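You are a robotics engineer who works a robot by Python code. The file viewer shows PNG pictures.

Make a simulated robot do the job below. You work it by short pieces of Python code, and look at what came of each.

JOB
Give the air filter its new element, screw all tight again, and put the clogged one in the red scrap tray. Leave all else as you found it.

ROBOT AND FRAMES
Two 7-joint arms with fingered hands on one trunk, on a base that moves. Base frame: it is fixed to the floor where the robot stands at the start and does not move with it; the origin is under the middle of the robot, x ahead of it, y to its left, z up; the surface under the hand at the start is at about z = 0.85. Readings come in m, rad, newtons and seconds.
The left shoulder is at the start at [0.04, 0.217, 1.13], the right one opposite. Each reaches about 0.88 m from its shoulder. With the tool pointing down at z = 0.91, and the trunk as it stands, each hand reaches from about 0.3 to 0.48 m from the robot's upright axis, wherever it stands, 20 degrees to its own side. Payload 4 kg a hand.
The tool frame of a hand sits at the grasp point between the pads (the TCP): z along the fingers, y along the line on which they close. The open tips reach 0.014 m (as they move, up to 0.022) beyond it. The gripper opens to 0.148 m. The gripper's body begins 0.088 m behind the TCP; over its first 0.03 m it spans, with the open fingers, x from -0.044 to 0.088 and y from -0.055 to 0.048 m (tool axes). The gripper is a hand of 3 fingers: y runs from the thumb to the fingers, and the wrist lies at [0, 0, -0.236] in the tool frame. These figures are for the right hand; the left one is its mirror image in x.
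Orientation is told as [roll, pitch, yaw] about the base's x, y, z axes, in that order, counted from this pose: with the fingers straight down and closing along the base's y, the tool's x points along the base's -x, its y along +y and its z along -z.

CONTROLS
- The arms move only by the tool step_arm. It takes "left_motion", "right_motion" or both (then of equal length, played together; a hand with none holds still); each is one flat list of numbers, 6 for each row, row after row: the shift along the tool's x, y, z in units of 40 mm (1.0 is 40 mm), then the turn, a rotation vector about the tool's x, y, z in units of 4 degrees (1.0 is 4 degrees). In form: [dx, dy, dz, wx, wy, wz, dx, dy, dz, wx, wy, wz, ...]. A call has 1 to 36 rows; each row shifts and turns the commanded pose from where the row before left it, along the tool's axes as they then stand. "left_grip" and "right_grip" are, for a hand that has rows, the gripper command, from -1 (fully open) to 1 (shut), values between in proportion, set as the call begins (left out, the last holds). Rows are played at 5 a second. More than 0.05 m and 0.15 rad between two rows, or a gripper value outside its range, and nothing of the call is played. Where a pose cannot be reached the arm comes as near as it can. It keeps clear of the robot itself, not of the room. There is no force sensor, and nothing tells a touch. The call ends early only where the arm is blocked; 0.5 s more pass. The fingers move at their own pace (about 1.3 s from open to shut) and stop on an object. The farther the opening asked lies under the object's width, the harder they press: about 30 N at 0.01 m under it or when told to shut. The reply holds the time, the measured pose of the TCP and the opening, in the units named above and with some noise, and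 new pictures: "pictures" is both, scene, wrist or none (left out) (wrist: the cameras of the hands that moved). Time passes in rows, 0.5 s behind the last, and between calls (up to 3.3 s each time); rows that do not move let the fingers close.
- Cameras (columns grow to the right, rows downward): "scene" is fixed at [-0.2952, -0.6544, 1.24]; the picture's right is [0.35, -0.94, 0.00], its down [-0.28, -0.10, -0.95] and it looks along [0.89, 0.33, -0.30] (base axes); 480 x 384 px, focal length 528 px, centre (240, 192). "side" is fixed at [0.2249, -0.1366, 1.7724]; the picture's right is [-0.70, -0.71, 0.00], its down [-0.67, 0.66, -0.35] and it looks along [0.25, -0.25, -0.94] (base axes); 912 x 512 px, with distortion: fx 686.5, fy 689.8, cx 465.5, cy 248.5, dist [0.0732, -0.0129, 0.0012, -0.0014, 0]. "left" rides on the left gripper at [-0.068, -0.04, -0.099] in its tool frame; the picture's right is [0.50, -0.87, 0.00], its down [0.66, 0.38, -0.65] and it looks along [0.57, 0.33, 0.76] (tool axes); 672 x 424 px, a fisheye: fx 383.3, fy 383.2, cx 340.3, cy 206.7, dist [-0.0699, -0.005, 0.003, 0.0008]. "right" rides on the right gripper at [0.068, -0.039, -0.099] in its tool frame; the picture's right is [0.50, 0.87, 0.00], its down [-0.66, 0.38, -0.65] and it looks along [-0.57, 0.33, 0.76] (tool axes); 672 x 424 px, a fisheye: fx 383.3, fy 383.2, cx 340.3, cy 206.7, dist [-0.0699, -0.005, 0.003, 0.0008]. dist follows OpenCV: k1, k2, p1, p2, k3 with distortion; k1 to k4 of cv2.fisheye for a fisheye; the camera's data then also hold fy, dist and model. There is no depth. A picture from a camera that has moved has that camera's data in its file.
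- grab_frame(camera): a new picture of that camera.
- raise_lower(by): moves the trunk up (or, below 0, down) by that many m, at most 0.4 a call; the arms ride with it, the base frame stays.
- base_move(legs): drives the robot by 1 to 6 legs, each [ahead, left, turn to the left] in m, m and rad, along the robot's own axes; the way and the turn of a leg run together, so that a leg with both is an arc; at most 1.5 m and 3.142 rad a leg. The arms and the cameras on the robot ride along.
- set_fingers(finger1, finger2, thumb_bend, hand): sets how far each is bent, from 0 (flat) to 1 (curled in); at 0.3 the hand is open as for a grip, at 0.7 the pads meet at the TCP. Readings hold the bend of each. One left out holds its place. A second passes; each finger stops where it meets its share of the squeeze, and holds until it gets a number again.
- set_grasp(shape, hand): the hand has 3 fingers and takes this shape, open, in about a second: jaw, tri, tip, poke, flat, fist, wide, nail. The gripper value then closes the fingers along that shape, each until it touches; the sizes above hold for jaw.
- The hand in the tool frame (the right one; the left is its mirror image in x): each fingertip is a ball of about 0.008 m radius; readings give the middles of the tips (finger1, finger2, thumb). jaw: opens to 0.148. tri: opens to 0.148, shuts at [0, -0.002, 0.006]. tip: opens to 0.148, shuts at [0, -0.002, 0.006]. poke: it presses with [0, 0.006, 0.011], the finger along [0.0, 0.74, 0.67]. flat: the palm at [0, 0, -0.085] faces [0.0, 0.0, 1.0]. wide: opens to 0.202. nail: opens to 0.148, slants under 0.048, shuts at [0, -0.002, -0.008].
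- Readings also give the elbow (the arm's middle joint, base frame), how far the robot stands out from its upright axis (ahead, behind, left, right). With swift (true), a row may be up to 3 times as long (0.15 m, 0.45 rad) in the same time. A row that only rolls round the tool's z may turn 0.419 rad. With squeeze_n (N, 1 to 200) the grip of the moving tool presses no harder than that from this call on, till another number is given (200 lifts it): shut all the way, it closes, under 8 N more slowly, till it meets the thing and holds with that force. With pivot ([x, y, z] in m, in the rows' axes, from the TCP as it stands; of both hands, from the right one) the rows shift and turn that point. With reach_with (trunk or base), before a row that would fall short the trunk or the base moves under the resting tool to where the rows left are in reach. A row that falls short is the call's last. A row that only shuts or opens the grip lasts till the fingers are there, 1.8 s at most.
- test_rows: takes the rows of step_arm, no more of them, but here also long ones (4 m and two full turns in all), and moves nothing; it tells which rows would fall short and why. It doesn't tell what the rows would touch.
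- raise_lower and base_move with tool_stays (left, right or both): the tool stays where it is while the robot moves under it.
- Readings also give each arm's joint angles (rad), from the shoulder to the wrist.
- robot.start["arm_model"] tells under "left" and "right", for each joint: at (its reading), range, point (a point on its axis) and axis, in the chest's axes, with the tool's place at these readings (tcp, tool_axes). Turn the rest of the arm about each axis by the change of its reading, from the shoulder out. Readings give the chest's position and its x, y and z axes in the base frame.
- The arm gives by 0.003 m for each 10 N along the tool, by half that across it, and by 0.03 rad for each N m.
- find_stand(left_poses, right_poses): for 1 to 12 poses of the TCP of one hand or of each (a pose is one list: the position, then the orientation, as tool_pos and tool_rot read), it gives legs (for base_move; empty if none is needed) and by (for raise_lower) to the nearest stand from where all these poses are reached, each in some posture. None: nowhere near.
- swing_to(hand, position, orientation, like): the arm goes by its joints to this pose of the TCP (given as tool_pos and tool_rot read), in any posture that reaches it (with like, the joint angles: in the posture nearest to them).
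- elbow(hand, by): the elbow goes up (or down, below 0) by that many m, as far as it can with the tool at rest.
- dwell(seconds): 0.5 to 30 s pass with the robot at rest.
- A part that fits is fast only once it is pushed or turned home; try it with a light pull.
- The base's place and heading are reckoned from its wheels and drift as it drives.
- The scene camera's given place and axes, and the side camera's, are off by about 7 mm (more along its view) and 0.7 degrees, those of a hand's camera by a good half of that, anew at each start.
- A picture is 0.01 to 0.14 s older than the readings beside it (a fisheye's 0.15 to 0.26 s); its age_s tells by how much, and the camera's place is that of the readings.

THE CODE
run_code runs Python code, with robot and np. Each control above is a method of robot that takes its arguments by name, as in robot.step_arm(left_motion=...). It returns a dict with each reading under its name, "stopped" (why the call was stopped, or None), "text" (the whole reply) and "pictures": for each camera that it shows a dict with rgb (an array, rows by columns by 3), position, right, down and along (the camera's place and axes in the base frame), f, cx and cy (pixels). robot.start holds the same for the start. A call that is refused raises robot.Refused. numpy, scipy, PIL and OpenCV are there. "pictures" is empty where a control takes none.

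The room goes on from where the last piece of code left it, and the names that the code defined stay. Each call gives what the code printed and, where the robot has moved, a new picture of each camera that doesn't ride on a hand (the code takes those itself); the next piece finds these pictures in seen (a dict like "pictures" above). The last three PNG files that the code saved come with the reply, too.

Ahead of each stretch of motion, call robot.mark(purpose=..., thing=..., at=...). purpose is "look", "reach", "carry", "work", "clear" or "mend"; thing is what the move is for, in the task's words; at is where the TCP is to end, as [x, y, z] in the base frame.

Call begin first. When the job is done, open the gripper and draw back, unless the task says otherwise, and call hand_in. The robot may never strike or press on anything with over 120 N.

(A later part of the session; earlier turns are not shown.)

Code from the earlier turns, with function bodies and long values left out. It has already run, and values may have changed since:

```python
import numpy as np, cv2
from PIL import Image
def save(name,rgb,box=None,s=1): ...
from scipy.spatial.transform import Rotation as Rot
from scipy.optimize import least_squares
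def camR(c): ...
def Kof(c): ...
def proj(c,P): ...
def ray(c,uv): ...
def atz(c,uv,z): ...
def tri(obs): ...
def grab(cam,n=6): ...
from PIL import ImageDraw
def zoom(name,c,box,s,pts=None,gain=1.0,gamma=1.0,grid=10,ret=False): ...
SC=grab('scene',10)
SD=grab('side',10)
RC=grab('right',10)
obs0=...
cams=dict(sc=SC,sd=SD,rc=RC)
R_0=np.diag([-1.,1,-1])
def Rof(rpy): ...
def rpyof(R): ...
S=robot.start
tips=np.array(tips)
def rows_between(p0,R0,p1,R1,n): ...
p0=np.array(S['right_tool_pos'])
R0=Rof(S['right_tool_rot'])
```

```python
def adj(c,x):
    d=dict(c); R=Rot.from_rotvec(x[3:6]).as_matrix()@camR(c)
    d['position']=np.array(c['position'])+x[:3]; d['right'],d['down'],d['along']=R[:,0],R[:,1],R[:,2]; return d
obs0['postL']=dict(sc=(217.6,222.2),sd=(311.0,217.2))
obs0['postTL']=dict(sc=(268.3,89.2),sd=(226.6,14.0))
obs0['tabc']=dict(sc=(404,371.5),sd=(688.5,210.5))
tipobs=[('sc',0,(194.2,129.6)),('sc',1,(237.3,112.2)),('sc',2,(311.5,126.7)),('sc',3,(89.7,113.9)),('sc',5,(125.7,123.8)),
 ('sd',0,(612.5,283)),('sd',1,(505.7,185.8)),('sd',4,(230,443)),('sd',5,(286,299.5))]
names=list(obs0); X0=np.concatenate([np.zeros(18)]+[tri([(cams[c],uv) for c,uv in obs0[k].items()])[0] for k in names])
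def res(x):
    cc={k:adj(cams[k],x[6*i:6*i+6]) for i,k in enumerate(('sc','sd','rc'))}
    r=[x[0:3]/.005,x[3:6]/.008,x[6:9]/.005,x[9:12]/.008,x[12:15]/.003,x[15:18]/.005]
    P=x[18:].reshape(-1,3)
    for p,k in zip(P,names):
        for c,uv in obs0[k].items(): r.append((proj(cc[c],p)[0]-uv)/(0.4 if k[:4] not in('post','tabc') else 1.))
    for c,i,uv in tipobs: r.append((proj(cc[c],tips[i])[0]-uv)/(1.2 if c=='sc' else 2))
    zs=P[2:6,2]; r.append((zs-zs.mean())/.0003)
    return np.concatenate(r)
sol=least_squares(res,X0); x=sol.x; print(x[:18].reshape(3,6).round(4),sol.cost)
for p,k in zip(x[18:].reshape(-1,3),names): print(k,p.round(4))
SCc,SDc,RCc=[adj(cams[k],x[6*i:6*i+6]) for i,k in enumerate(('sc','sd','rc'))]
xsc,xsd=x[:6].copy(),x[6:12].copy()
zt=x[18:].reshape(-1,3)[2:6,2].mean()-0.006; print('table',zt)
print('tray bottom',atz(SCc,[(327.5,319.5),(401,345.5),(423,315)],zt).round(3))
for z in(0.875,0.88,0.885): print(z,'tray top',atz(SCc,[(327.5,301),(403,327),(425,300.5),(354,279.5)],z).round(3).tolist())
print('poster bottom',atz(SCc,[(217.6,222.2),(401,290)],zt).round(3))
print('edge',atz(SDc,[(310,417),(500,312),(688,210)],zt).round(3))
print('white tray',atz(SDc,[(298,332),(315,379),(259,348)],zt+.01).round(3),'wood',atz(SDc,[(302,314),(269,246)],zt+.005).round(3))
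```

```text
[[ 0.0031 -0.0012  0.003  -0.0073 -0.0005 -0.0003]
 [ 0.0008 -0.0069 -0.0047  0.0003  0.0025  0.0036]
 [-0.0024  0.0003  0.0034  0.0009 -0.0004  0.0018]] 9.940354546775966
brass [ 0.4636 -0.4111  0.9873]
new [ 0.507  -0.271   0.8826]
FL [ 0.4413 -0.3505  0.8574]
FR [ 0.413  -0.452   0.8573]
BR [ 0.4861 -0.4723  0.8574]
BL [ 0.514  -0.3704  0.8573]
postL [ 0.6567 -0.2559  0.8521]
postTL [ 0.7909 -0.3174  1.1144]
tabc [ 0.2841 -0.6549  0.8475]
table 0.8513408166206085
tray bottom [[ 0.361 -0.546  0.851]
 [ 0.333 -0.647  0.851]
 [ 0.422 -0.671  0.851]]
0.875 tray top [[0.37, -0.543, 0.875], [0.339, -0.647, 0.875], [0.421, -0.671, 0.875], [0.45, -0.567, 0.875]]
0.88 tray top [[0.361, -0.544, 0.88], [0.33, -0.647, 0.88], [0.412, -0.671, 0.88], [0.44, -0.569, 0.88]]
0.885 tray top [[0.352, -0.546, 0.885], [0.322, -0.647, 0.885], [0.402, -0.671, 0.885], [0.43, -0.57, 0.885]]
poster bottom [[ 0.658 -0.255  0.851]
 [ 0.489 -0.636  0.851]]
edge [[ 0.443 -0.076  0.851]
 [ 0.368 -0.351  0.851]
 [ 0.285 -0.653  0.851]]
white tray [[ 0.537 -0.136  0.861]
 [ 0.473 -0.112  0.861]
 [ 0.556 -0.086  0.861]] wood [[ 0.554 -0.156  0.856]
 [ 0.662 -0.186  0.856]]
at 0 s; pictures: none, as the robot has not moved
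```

```python
g=[robot.grab_frame(camera='right') for i in range(5)]
print(g[0].keys())
for a in g: print(a['pictures']['right']['position'],a['pictures']['right']['along'],a['pictures']['right']['age_s'])
AX=np.array([0.4636,-0.4112])
def circ(xy,z,r,n=48):
    t=np.linspace(0,2*np.pi,n,endpoint=False); return np.c_[xy[0]+r*np.cos(t),xy[1]+r*np.sin(t),np.full(n,z)]
pts=np.vstack([circ(AX,0.891,.0255),circ(AX,0.906,.0255),circ(AX,0.962,.0225),circ(AX,0.9585,.0125),circ(AX,0.947,.016),circ(AX,0.9873,.0045,12),circ((0.507,-0.271),0.8826,.0135),circ((0.507,-0.271),0.851,.0135)])
zoom('a.png',SCc,(180,185,320,300),9,pts=proj(SCc,pts),gamma=.7)
zoom('b.png',RCc,(220,45,410,230),6,pts=proj(RCc,pts),gamma=.7)
def Ryaw(a): return Rof([0,0,a])
for y0 in(-1.2,-1.5,-1.7):
    rows=rows_between(p0,R0,(AX[0],AX[1],1.02),Ryaw(y0),10)+rows_between((0,0,1.02),Ryaw(y0),(0,0,0.946),Ryaw(y0),2)+[0,0,0,0,0,-np.degrees(.3)/4]*22
    print(y0,robot.test_rows(right_motion=rows)['text'])
```

```text
dict_keys(['stopped', 'text', 'taken', 'pictures'])
[ 0.274  -0.469   1.2308] [ 0.5662  0.3266 -0.7568] 0.216
[ 0.274  -0.469   1.2308] [ 0.5662  0.3266 -0.7568] 0.216
[ 0.274  -0.469   1.2308] [ 0.5662  0.3266 -0.7568] 0.216
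[ 0.274  -0.469   1.2308] [ 0.5662  0.3266 -0.7568] 0.216
[ 0.274  -0.469   1.2308] [ 0.5662  0.3266 -0.7568] 0.216
-1.2 right hand would fall short: row 32, 33, 34 (row 32: joint 7 at its end (1 is at the shoulder); short by 0.0 m and 0.157 rad; another posture of the arm reaches the last pose; with reach_with the robot looks for a place from which the rows are in reach)
right fingertips at the last pose, as now bent (base frame): [[0.448, -0.329, 0.942], [0.539, -0.439, 0.942], [0.398, -0.462, 0.942]]
-1.5 right hand would fall short: row 33, 34 (row 33: joint 7 at its end (1 is at the shoulder); short by 0.001 m and 0.157 rad; another posture of the arm reaches the last pose; with reach_with the robot looks for a place from which the rows are in reach)
right fingertips at the last pose, as now bent (base frame): [[0.473, -0.329, 0.942], [0.527, -0.46, 0.942], [0.386, -0.441, 0.942]]
-1.7 right hand would fall short: row 11, 12, 34 (row 11: joint 2, 7 at its end (1 is at the shoulder); short by 0.036 m and 0.017 rad; another posture of the arm reaches the last pose; with reach_with the robot looks for a place from which the rows are in reach)
right fingertips at the last pose, as now bent (base frame): [[0.489, -0.333, 0.942], [0.515, -0.472, 0.942], [0.381, -0.425, 0.942]]
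at 0 s; pictures: scene, side, a.png, b.png
```

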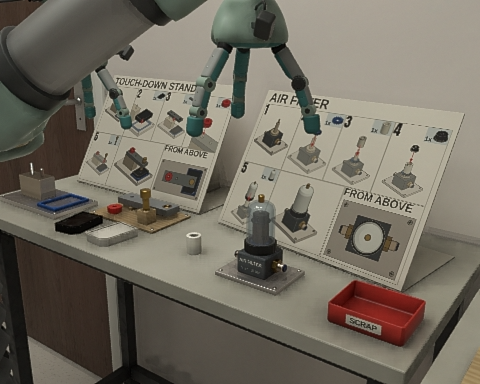

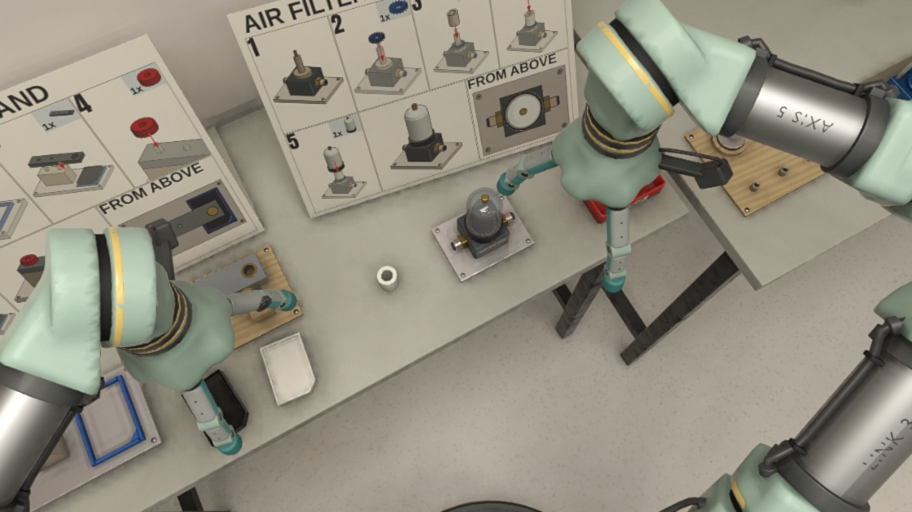

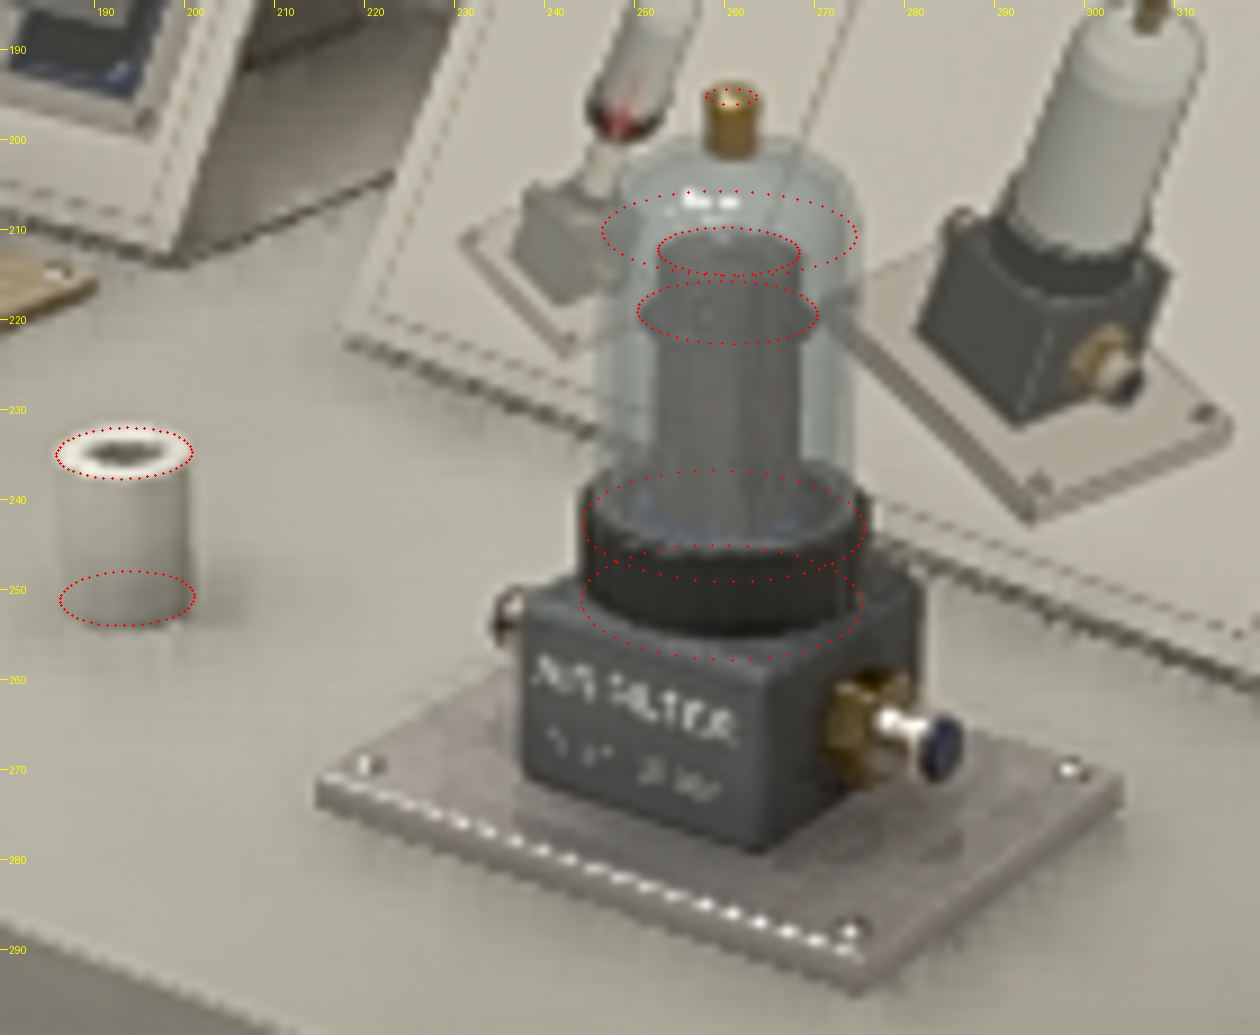

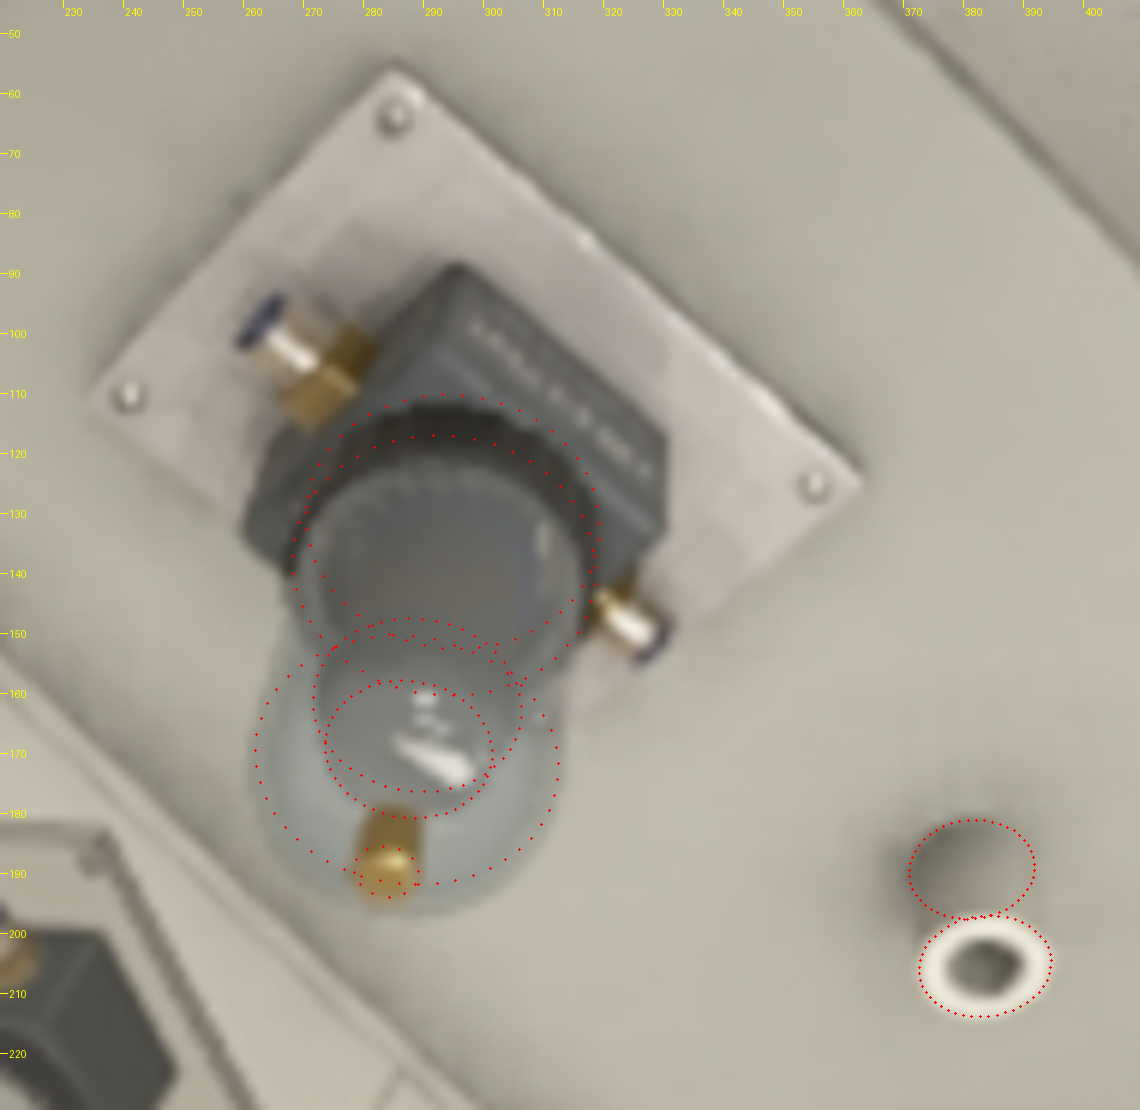

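```python
import re,json
def cmd_est(last,N=12):
    # commanded pose from test_rows (nothing moves)
    T=np.array(last['right_fingertips']); Rm=Rof(last['right_tool_rot']); acc=[]
    for i in range(N):
        d=np.array([(i+.5)/N-.5]*3)*0.001
        t=robot.test_rows(right_motion=list(Rm.T@d/0.04)+[0,0,0])['text']
        acc.append(np.array(json.loads(t[t.index('[['):t.index(']]')+2]))-d)
    W=np.mean(acc,0); R,_=Rot.align_vectors(W-W.mean(0),T-T.mean(0)); R=R.as_matrix()
    return W.mean(0)-R@T.mean(0),R
pc,Rc=cmd_est(S); print(pc,rpyof(Rc))
```

```text
[ 0.33856746 -0.42951648  1.13357229] [-0.00074251  0.00011855 -0.00141912]
at 0 s; pictures: scene, side
```

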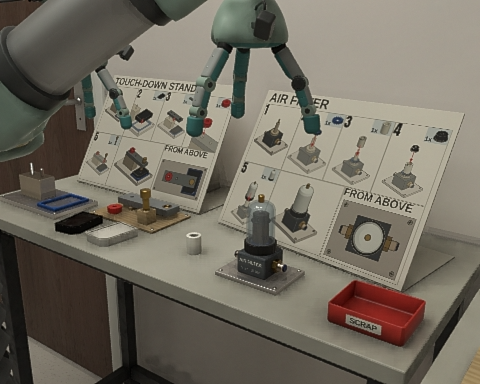

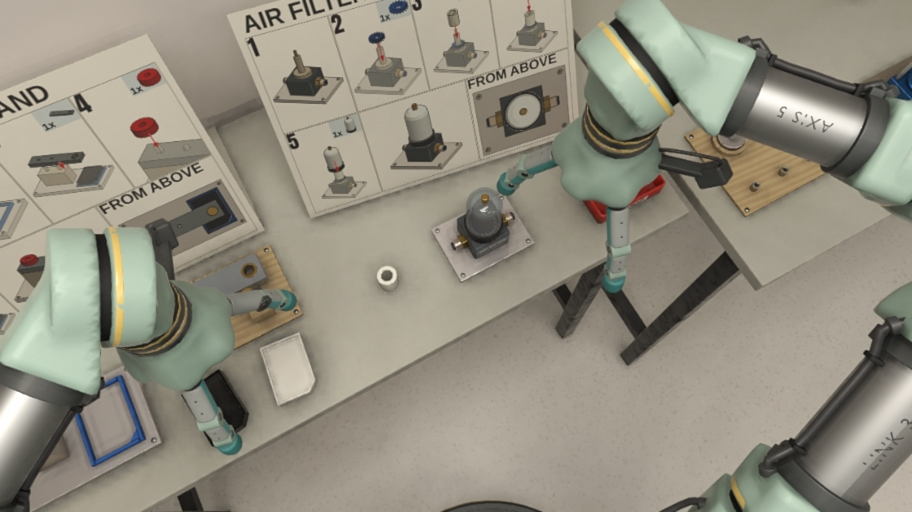

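```python
C={'p':pc.copy(),'R':Rc.copy(),'yaw':0.0}
LOG=[]
def gw(w): return float(np.clip(1-2*w/0.148,-1,1))
def show(r):
    p=np.array(r['right_tool_pos']); Rm=Rof(r['right_tool_rot'])
    e=Rot.from_matrix(Rm@C['R'].T).as_rotvec()
    print('t',r['t'],'stop',r['stopped'],'| pos',p,'dev mm',((p-C['p'])*1000).round(1),'rot dev',e.round(3),'yaw %.3f'%C['yaw'],'| w',r['right_grip_width'],'bend',r['right_bend'])
    print('   tips',r['right_fingertips'],'q',r['right_joint angles'],'chest z',r['chest position'][2])
def to_rows(poses):
    p,R=C['p'].copy(),C['R'].copy(); out=[]
    for q,Q in poses:
        out+=list(R.T@(np.array(q)-p)/0.04)+list(np.degrees(Rot.from_matrix(R.T@Q).as_rotvec())/4); p,R=np.array(q,float),Q
    return [float(v) for v in out]
def play(wps,grip=None,test=False,**kw):
    # wps: list of (pos,yaw) , one per row
    poses=[(p,Ryaw(y)) for p,y in wps]; rows=to_rows(poses)
    if test: return robot.test_rows(right_motion=rows)['text']
    a=dict(right_motion=rows,**kw)
    if grip is not None: a['right_grip']=grip
    r=robot.step_arm(**a)
    C['p'],C['R'],C['yaw']=np.array(poses[-1][0],float),poses[-1][1],wps[-1][1]
    global last; last=r; LOG.append((dict(C),{k:v for k,v in r.items() if k!='pictures'})); show(r)
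    if r['stopped']: print(r['text'])
    return r
def line(p1,y1,n,p0=None,y0=None,ease=True):
    p0=C['p'] if p0 is None else np.array(p0,float); y0=C['yaw'] if y0 is None else y0; p1=np.array(p1,float)
    t=np.arange(1,n+1)/n
    if ease: t=0.6*t+0.4*(t*t*(3-2*t))
    return [(p0+(p1-p0)*s,y0+(y1-y0)*s) for s in t]
def P3(xy,z): return np.array([xy[0],xy[1],z])
def hand(n=4,r=None):
    c=grab('right',n); c['read']={k:v for k,v in last.items() if k!='pictures'}; return c
wp=line(P3(AX,1.02),-1.2,11)
print(play(wp,test=True))
robot.mark(purpose='reach',thing='air filter bowl',at=[AX[0],AX[1],0.946])
r=robot.set_grasp(shape='tri',hand='right'); print(r['text'])
r=play(wp,grip=gw(0.085))
H1=hand(); zoom('a.png',H1,(0,0,672,424),2,grid=20,gamma=.8)
```

```text
every row is in reach
right fingertips at the last pose, as now bent (base frame): [[0.477, -0.33, 1.014], [0.528, -0.462, 1.014], [0.388, -0.441, 1.014]]
t: 0.9
left_tool_pos: [0.4956, -0.0653, 1.0834]
left_tool_rot: [0.002, 0.003, 0.002]
left_grip_width: 0.1481
left_shape: jaw
left_bend: [0.3, 0.3, 0.3]
left_fingertips: [[-0.0711, 0.0406, 0.0062], [0.0711, 0.0405, 0.0063], [-0.0002, -0.0825, 0.0064]]
left_joint angles: [1.984, 0.002, -1.592, 1.216, -1.887, 2.089, -1.045]
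left_elbow: [0.3743, 0.1874, 1.277]
right_tool_pos: [0.3408, -0.4312, 1.1311]
right_tool_rot: [0.001, 0.001, -0.002]
right_grip_width: 0.1482
right_shape: tri
right_bend: [0.3, 0.3, 0.3]
right_fingertips: [[0.0698, 0.0407, 0.0063], [-0.0717, 0.0412, 0.0062], [-0.0004, -0.082, 0.0063]]
right_joint angles: [-0.028, 2.138, 0.321, 1.869, -1.616, 2.012, 1.328]
right_elbow: [0.0725, -0.5169, 1.3307]
trunk travel left (down, up): [-0.3, 0.206]
robot x, y, heading: [0.0032, 0.0014, -0.004]
stands out: [0.59, 0.276, 0.276, 0.602]
chest position: [0.0034, -0.0025, 1.1283]
chest axes: [[1.0, 0.0, -0.0038], [0.0, 1.0, 0.0022], [0.0038, -0.0022, 1.0]]
t 4.3 stop None | pos [ 0.4656 -0.4105  1.0193] dev mm [ 2.   0.7 -0.7] rot dev [0.    0.002 0.001] yaw -1.200 | w 0.0844 bend [0.47, 0.47, 0.47]
   tips [[0.0425, 0.0242, 0.006], [-0.0432, 0.0245, 0.0058], [-0.0003, -0.0495, 0.007]] q [-0.62, 2.238, 0.527, 1.677, -1.529, 1.592, 2.714] chest z 1.1291
at 4 s; pictures: scene, side, a.png
```

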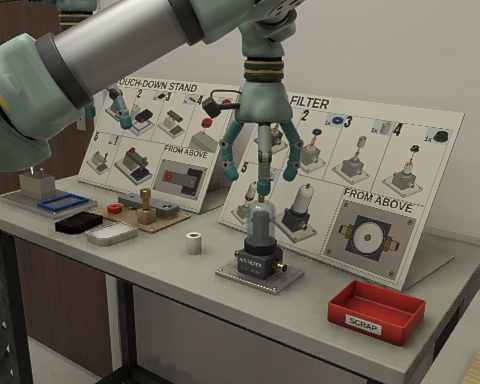

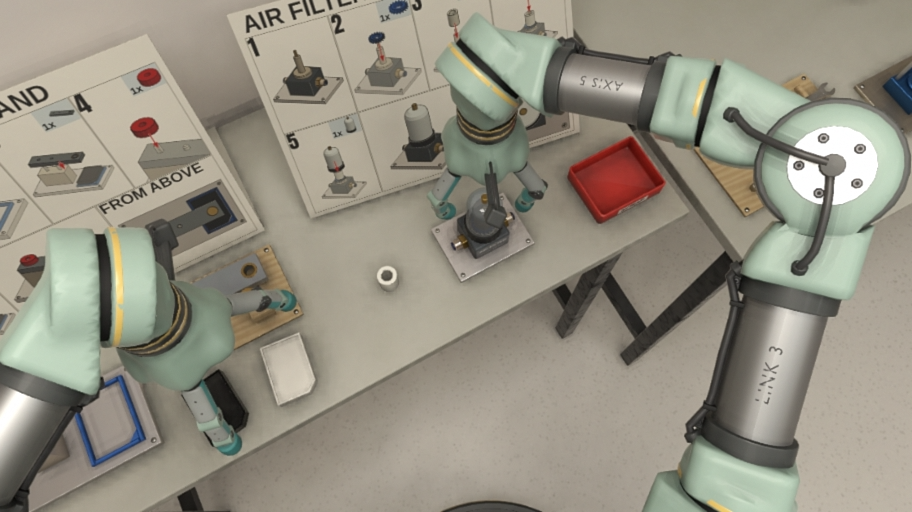

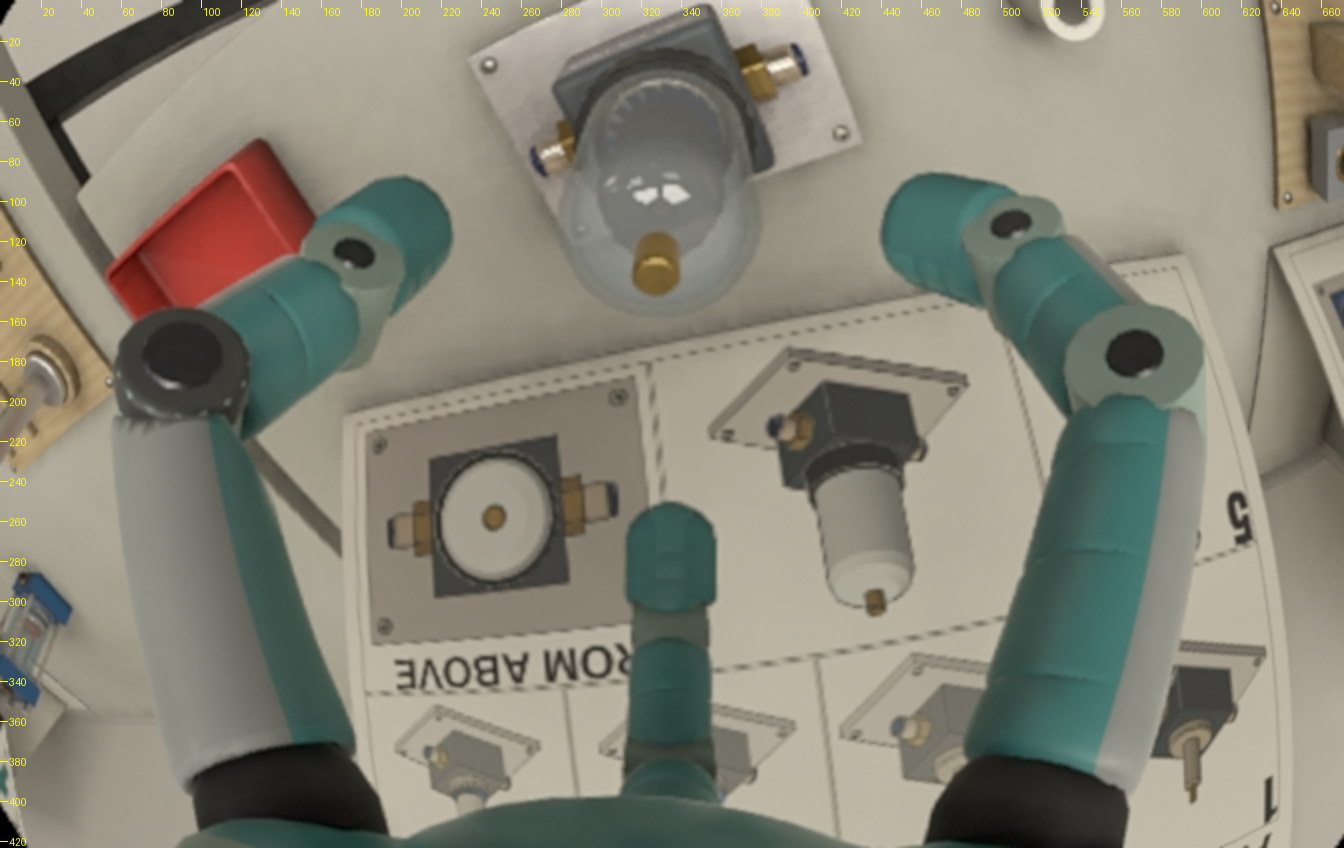

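```python
zoom('a.png',H1,(225,0,445,170),6,gamma=.8)
SC1=grab('scene',6)
def wtips(r): return np.array(r['right_tool_pos'])+np.array(r['right_fingertips'])@Rof(r['right_tool_rot']).T
zoom('b.png',adj(SC1,xsc),(200,130,320,230),10,pts=proj(adj(SC1,xsc),wtips(last)),gamma=.8)
zoom('c.png',H1,(140,60,540,320),3.2,pts=proj(H1,wtips(last)),gamma=.8,grid=20)
print(proj(H1,wtips(last)))
Rm=Rof(last['right_tool_rot']); print(Rm.T@(H1['position']-last['right_tool_pos']), (Rm.T@camR(H1)).T)
Rm=Rof(S['right_tool_rot']); print(Rm.T@(RC['position']-S['right_tool_pos']), (Rm.T@camR(RC)).T)
```

```text
[[471.63418851 124.4111161 ]
 [340.53396808 274.70647382]
 [210.08685666 123.57504764]]
[ 0.069684   -0.04047051 -0.09914962] [[ 0.499099    0.86652704  0.00136605]
 [-0.65408053  0.37772892 -0.65541118]
 [-0.56829425  0.32621556  0.75528116]]
[ 0.06692423 -0.03803444 -0.09970506] [[ 0.50003135  0.86600313 -0.00103403]
 [-0.65639946  0.3782651  -0.65266599]
 [-0.56478859  0.32697422  0.75769252]]
at 4 s; pictures: a.png, b.png, c.png
```

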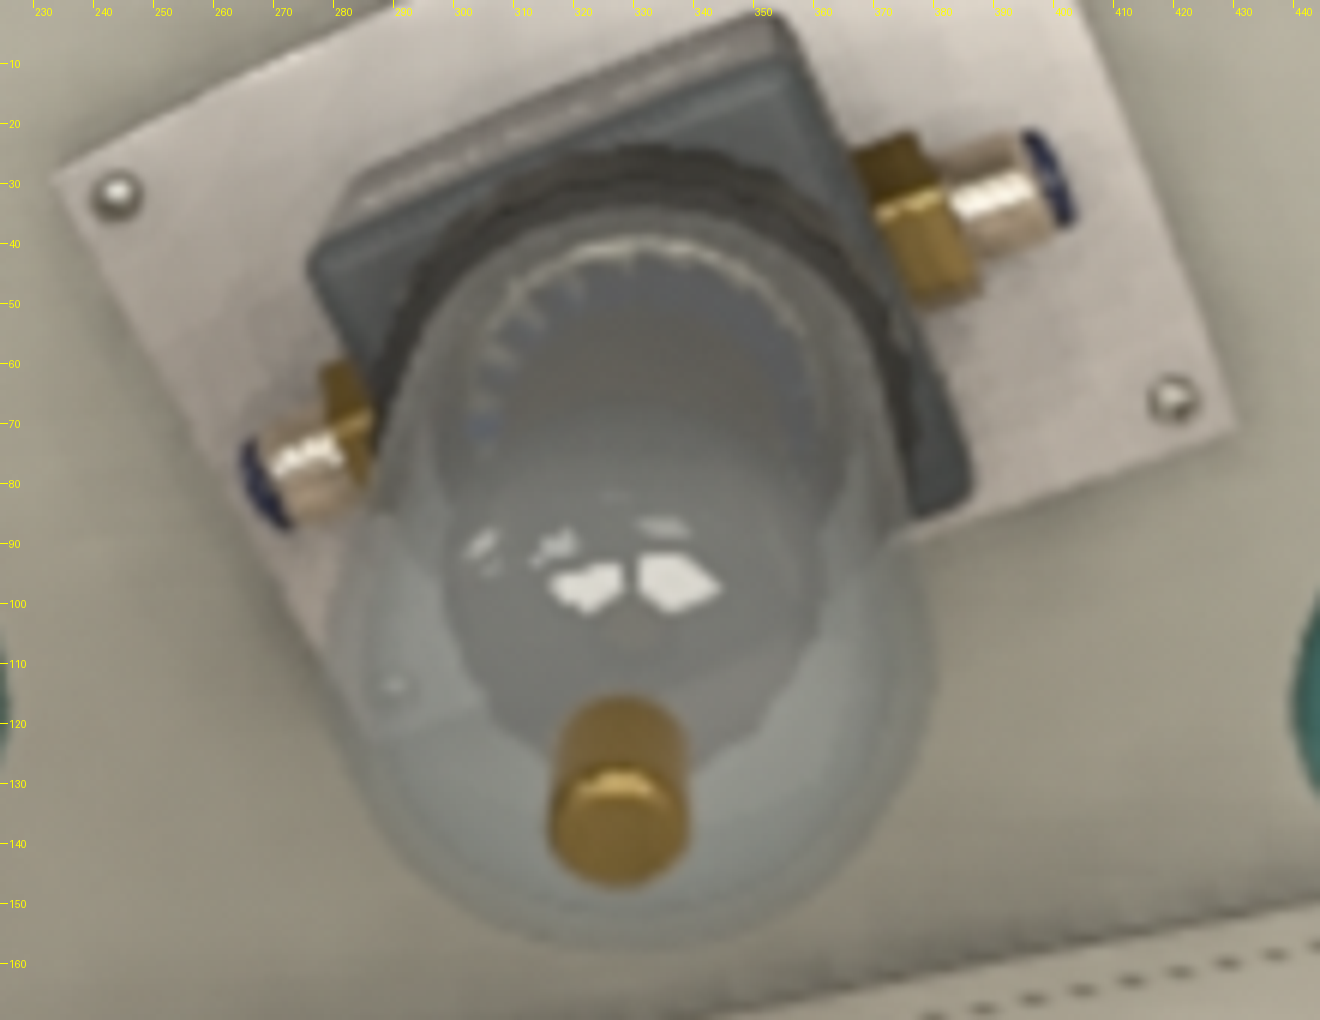

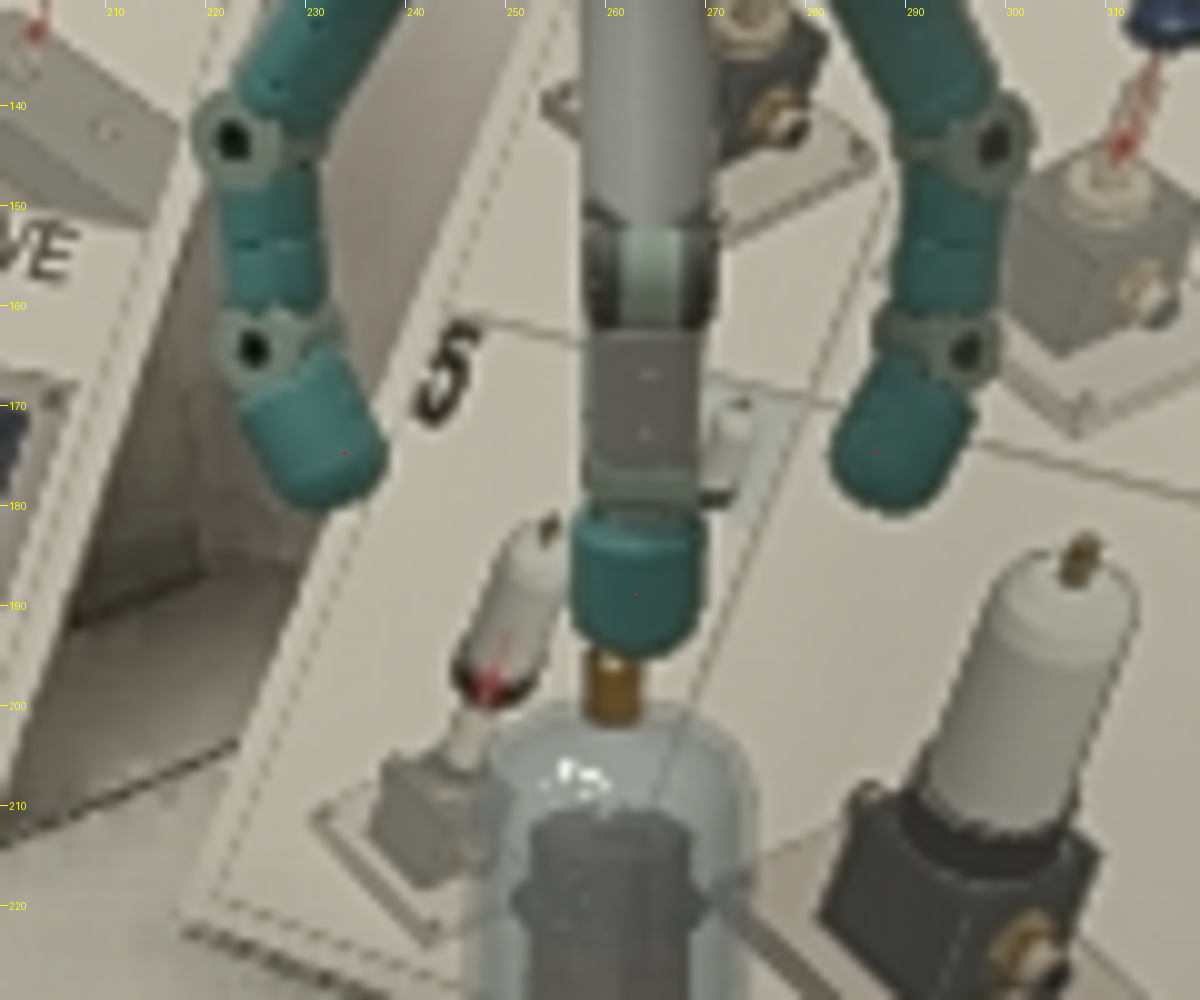

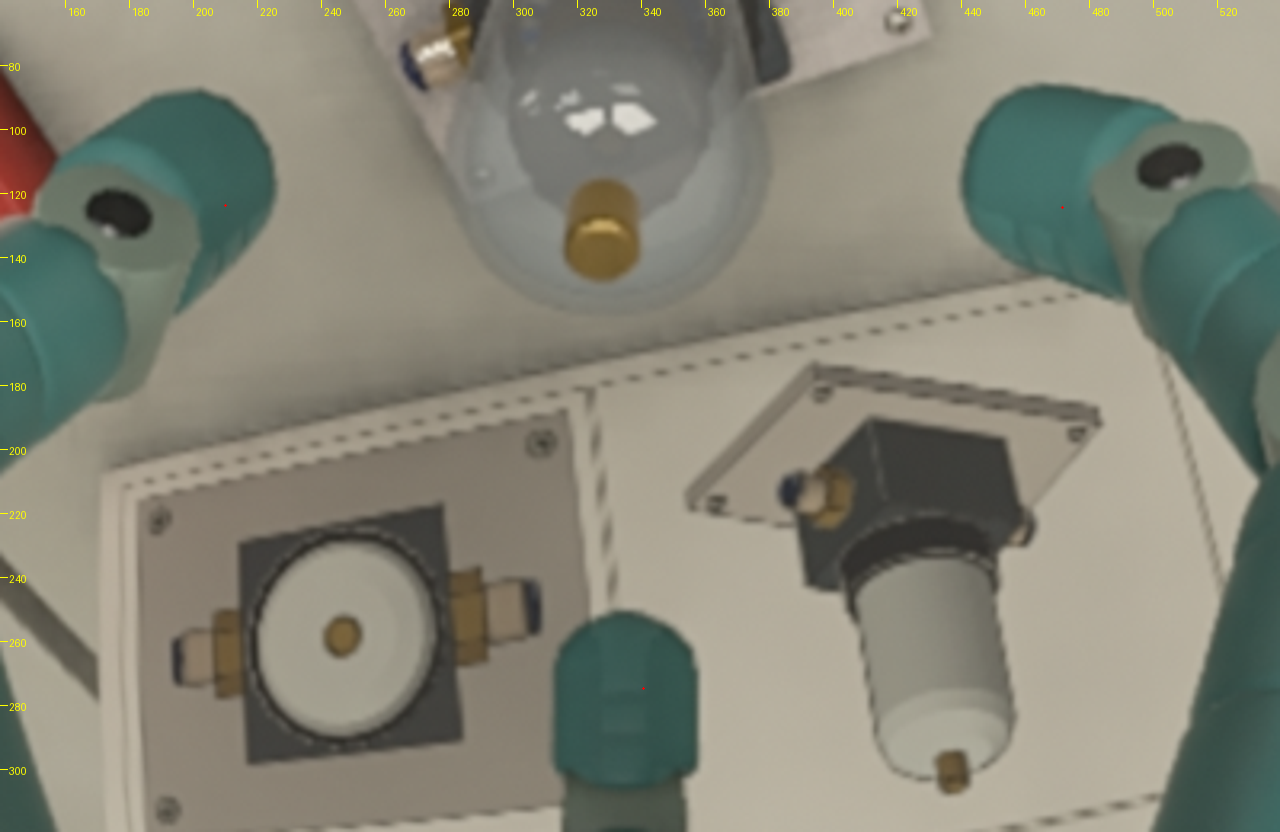

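```python
Mp=np.array([0.068,-0.0393,-0.099]); MR=np.array([[0.5,0.866025,0],[-0.6552,0.3783,-0.6540],[-0.5664,0.3270,0.7565]]).T
MR=Rot.from_matrix(MR).as_matrix()
def handcam(c,read,m,d=np.zeros(6)):
    Rm=Rot.from_rotvec(d[3:]).as_matrix()@Rof(read['right_tool_rot']); p=np.array(read['right_tool_pos'])+d[:3]
    o=dict(c); R=Rm@Rot.from_rotvec(m[3:]).as_matrix()@MR
    o['position']=p+Rm@(Mp+m[:3]); o['right'],o['down'],o['along']=R.T; return o
RC['read']=S
HV={'rc':RC,'h1':H1}
obs0['brass']['h1']=(327.6,137.2); obs0['FR']['h1']=(243.9,32.2); obs0['BL']['h1']=(420.0,66.0); obs0['BR']['h1']=(290.5,114.6)
sc_tips=[(wtips(last)[0],(231.7,174.6)),(wtips(last)[1],(288.6,175.0)),(wtips(last)[2],(263.3,188.8))]
tool_obs=[(np.array([-0.0432,0.0245,0.0058]),(335.0,270.0),(0.7,4)),(np.array([0.0425,0.0242,0.006]),(466.5,114.5),(2.5,4)),(np.array([-0.0003,-0.0495,0.007]),(199.0,115.5),(2.5,4))]
TC=dict(f=383.3,fy=383.2,cx=340.3,cy=206.7,dist=H1['dist'],model='fisheye')
def toolcam(m):
    o=dict(TC); R=Rot.from_rotvec(m[3:]).as_matrix()@MR; o['position']=Mp+m[:3]; o['right'],o['down'],o['along']=R.T; return o
PT={k:v for k,v in zip(names,x[18:].reshape(-1,3))}
def bundle(verbose=True):
    global xsc,xsd,MNT,PT,DH
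    hv=list(HV); names=list(obs0); n0=18+6*len(hv)
    def cams_of(x):
        cc={'sc':adj(SC,x[:6]),'sd':adj(SD,x[6:12])}
        for i,k in enumerate(hv): cc[k]=handcam(HV[k],HV[k]['read'],x[12:18],x[18+6*i:24+6*i])
        return cc
    for k in names:
        if k not in PT:
            cc=cams_of(np.r_[xsc,xsd,MNT,np.zeros(6*len(hv))]); PT[k]=tri([(cc[c],uv) for c,uv in obs0[k].items()])[0]
    X0=np.concatenate([np.zeros(n0)]+[PT[k] for k in names])
    def res(x):
        cc=cams_of(x); r=[x[0:3]/.005,x[3:6]/.008,x[6:9]/.005,x[9:12]/.008,x[12:15]/.003,x[15:18]/.006]
        D=x[18:n0].reshape(-1,6); r+=[(D[:,:3]/.0006).ravel(),(D[:,3:]/.0015).ravel()]
        P=x[n0:].reshape(-1,3)
        for p,k in zip(P,names):
            for c,uv in obs0[k].items(): r.append((proj(cc[c],p)[0]-uv)/(0.45 if k[:4] not in('post','tabc') else 1.))
        for c,i,uv in tipobs: r.append((proj(cc[c],tips[i])[0]-uv)/(1.2 if c=='sc' else 2))
        for p,uv in sc_tips: r.append((proj(cc['sc'],p)[0]-uv)/1.0)
        tc=toolcam(x[12:18])
        for p,uv,s in tool_obs: r.append((proj(tc,p)[0]-uv)/np.array(s))
        zs=P[2:6,2]; r.append((zs-zs.mean())/.0003)
        return np.concatenate(r)
    sol=least_squares(res,X0,x_scale=0.001); x=sol.x
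    xsc,xsd,MNT=x[:6],x[6:12],x[12:18]; DH=dict(zip(hv,x[18:n0].reshape(-1,6))); PT.update(zip(names,x[n0:].reshape(-1,3)))
    if verbose:
        print('cost',sol.cost); print(x[:n0].reshape(-1,6).round(4)); cc=cams_of(x)
        for k in names: print(k,PT[k].round(4),{c:(proj(cc[c],PT[k])[0]-uv).round(1).tolist() for c,uv in obs0[k].items()})
        print('plate centre',np.mean([PT[k] for k in('FL','FR','BL','BR')],0).round(4))
        print([ (proj(toolcam(MNT),p)[0]-uv).round(1) for p,uv,s in tool_obs])
MNT=np.zeros(6); bundle()
g=robot.grab_frame(camera='right')['pictures']['right']; print(g['position'],H1['position'])
```

```text
cost 18.24171343868057
[[ 0.0041 -0.0005  0.0027 -0.0072 -0.0004 -0.001 ]
 [ 0.0004 -0.0075 -0.0053  0.0007  0.0018  0.0022]
 [ 0.0011  0.0015 -0.0014 -0.0033 -0.      0.0002]
 [-0.0001 -0.0002  0.0004 -0.0002  0.0002  0.0002]
 [-0.      0.0005 -0.0001 -0.     -0.0003 -0.0001]]
brass [ 0.463  -0.4117  0.9874] {'sc': [0.1, 0.1], 'sd': [0.3, -0.1], 'rc': [-0.2, 0.3], 'h1': [0.1, -0.2]}
new [ 0.507  -0.2716  0.8826] {'sc': [0.3, 0.2], 'sd': [0.0, -0.3], 'rc': [0.4, 0.1]}
FL [ 0.4413 -0.3509  0.8576] {'sc': [-0.1, 0.1], 'sd': [-0.1, -0.2], 'rc': [0.1, -0.1]}
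FR [ 0.4128 -0.452   0.8576] {'sc': [-0.1, -0.3], 'sd': [-0.2, 0.0], 'rc': [-0.1, -0.3], 'h1': [-0.0, 0.0]}
BR [ 0.4857 -0.4722  0.8577] {'sc': [-0.1, 0.2], 'sd': [-0.3, 0.2], 'rc': [-0.1, 0.0], 'h1': [-0.1, 0.1]}
BL [ 0.5134 -0.3709  0.8576] {'sd': [0.2, 0.3], 'rc': [-0.2, -0.0], 'h1': [0.2, 0.1]}
postL [ 0.6565 -0.2566  0.8524] {'sc': [0.3, -0.1], 'sd': [-0.1, 0.2]}
postTL [ 0.7905 -0.3183  1.1144] {'sc': [0.2, -0.1], 'sd': [-0.0, 0.1]}
tabc [ 0.2836 -0.6545  0.848 ] {'sc': [0.2, -0.1], 'sd': [-0.1, 0.3]}
plate centre [ 0.4633 -0.4115  0.8576]
[array([-0.3, -0.1]), array([-2.1,  2.6]), array([4.3, 2.1])]
[ 0.4028 -0.3603  1.1186] [ 0.4028 -0.3603  1.1186]
at 4 s; pictures: none, as the robot has not moved
```

```python
AX=np.array([0.4632,-0.4116])
r=play(line((0.4617,-0.4121,0.942),-1.2,5),grip=gw(0.066))
H2=hand(); 
Hc=handcam(H2,H2['read'],MNT)
pts=np.vstack([circ(AX,0.896,.026),circ(AX,0.9874,.0045,12),wtips(last)])
zoom('a.png',H2,(0,0,672,424),2,grid=20,gamma=.8,pts=proj(Hc,pts))
Rm=Rof(last['right_tool_rot']); print(Rm.T@(H2['position']-last['right_tool_pos']))
```

```text
t 5.8 stop None | pos [ 0.4634 -0.4106  0.9424] dev mm [1.7 1.5 0.4] rot dev [-0.     0.003 -0.001] yaw -1.200 | w 0.0648 bend [0.53, 0.53, 0.52]
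   tips [[0.0355, 0.0195, 0.0056], [-0.0348, 0.0199, 0.0057], [-0.0003, -0.0409, 0.0058]] q [-0.766, 2.185, 0.536, 1.749, -1.587, 1.417, 2.852] chest z 1.1291
[ 0.0694546  -0.03894144 -0.09861421]
at 6 s; pictures: scene, side, a.png
```

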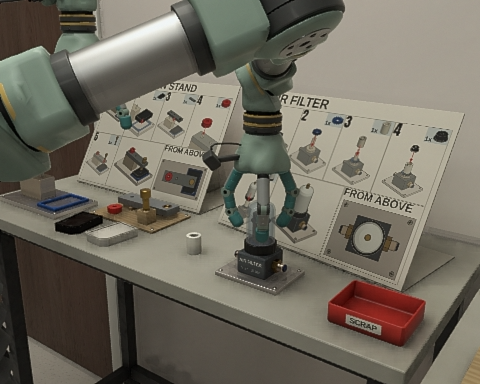

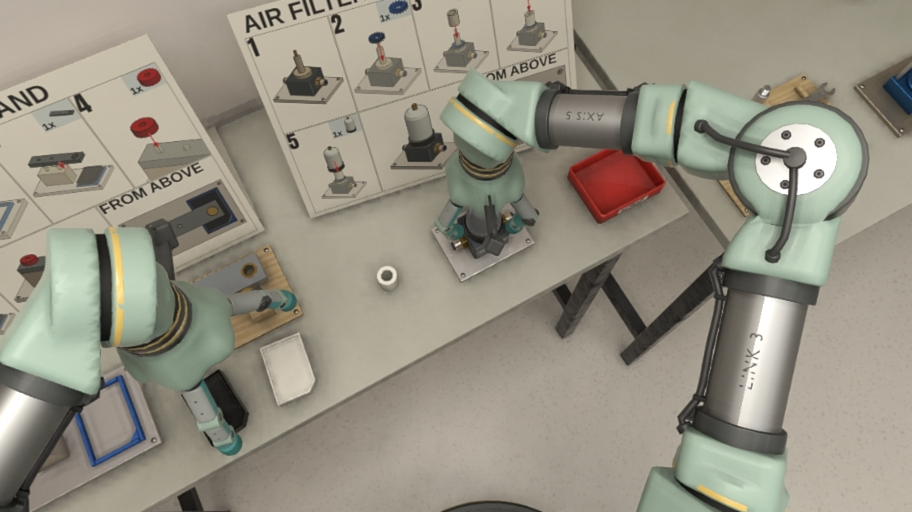

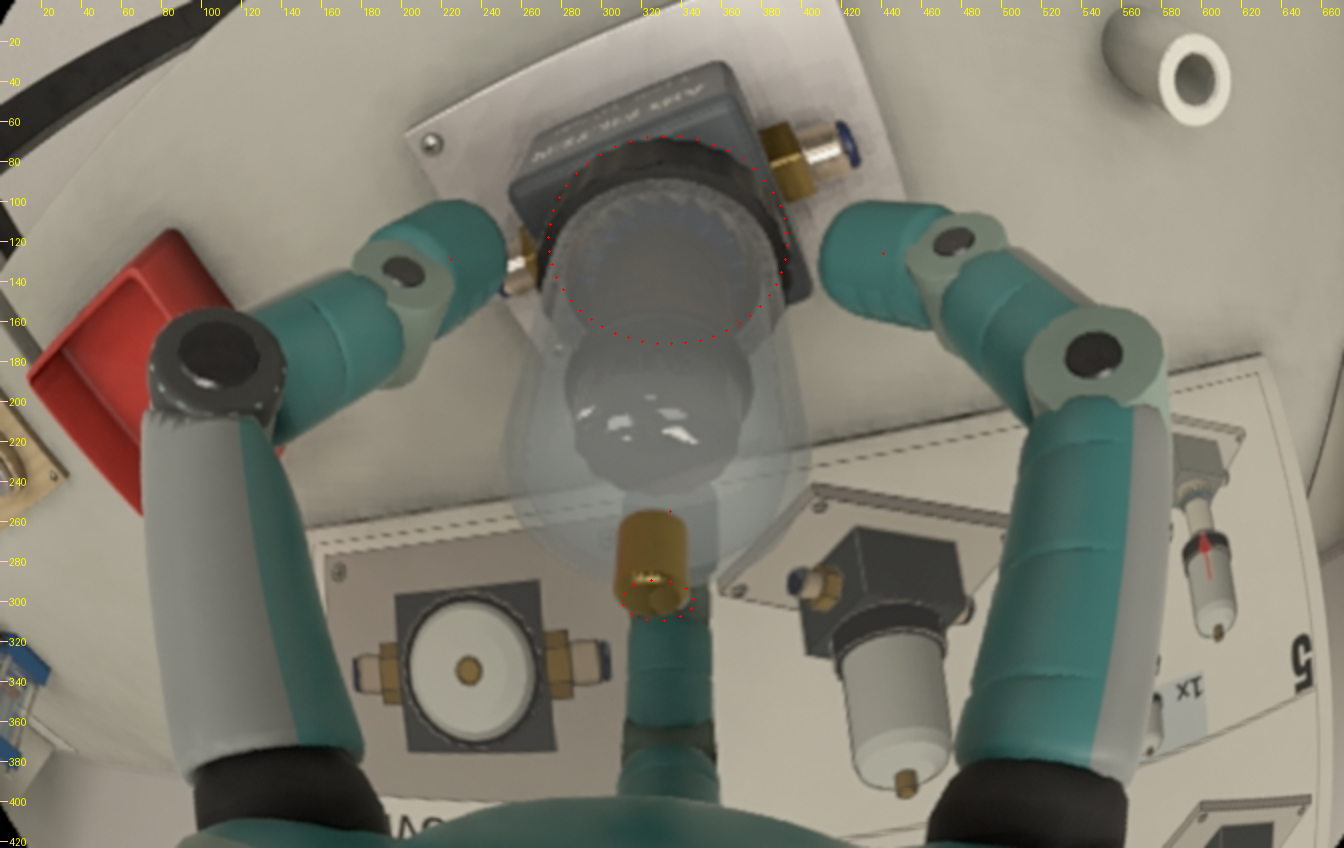

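```python
r=play(line((0.4608,-0.4132,0.942),-1.2,1)+[((0.4608,-0.4132,0.942),-1.2)]*3,grip=1.0)
def tipcirc(r):
    T=np.array(r['right_fingertips']); A=np.c_[2*T[:,:2],np.ones(3)]; s=np.linalg.solve(A,(T[:,:2]**2).sum(1)); c=s[:2]; rad=np.sqrt(s[2]+c@c)
    w=np.array(r['right_tool_pos'])+Rof(r['right_tool_rot'])@np.r_[c,T[:,2].mean()]
    print('   tip circle centre (tool mm)',(c*1000).round(1),'r',round(rad*1000,1),'world',w.round(4)); return c,rad,w
tipcirc(r)
H3=hand(); Hc=handcam(H3,H3['read'],MNT)
pts=np.vstack([circ(AX,0.896,.026),circ(AX,0.9874,.0045,12),wtips(last)])
zoom('a.png',H3,(0,0,672,424),2,grid=20,gamma=.8,pts=proj(Hc,pts))
SC3=grab('scene',8)
zoom('b.png',SC3,(210,170,320,300),9,gamma=.7)
```

```text
t 7.3 stop None | pos [ 0.4619 -0.4131  0.9427] dev mm [1.1 0.1 0.7] rot dev [-0.     0.003  0.001] yaw -1.200 | w 0.0425 bend [0.59, 0.6, 0.59]
   tips [[0.0255, 0.0142, 0.005], [-0.0228, 0.0142, 0.005], [-0.0002, -0.0271, 0.0054]] q [-0.763, 2.182, 0.532, 1.749, -1.588, 1.419, 2.847] chest z 1.1291
   tip circle centre (tool mm) [1.3 0.6] r 27.7 world [ 0.4619 -0.4116  0.9376]
at 7 s; pictures: scene, side, a.png, b.png
```

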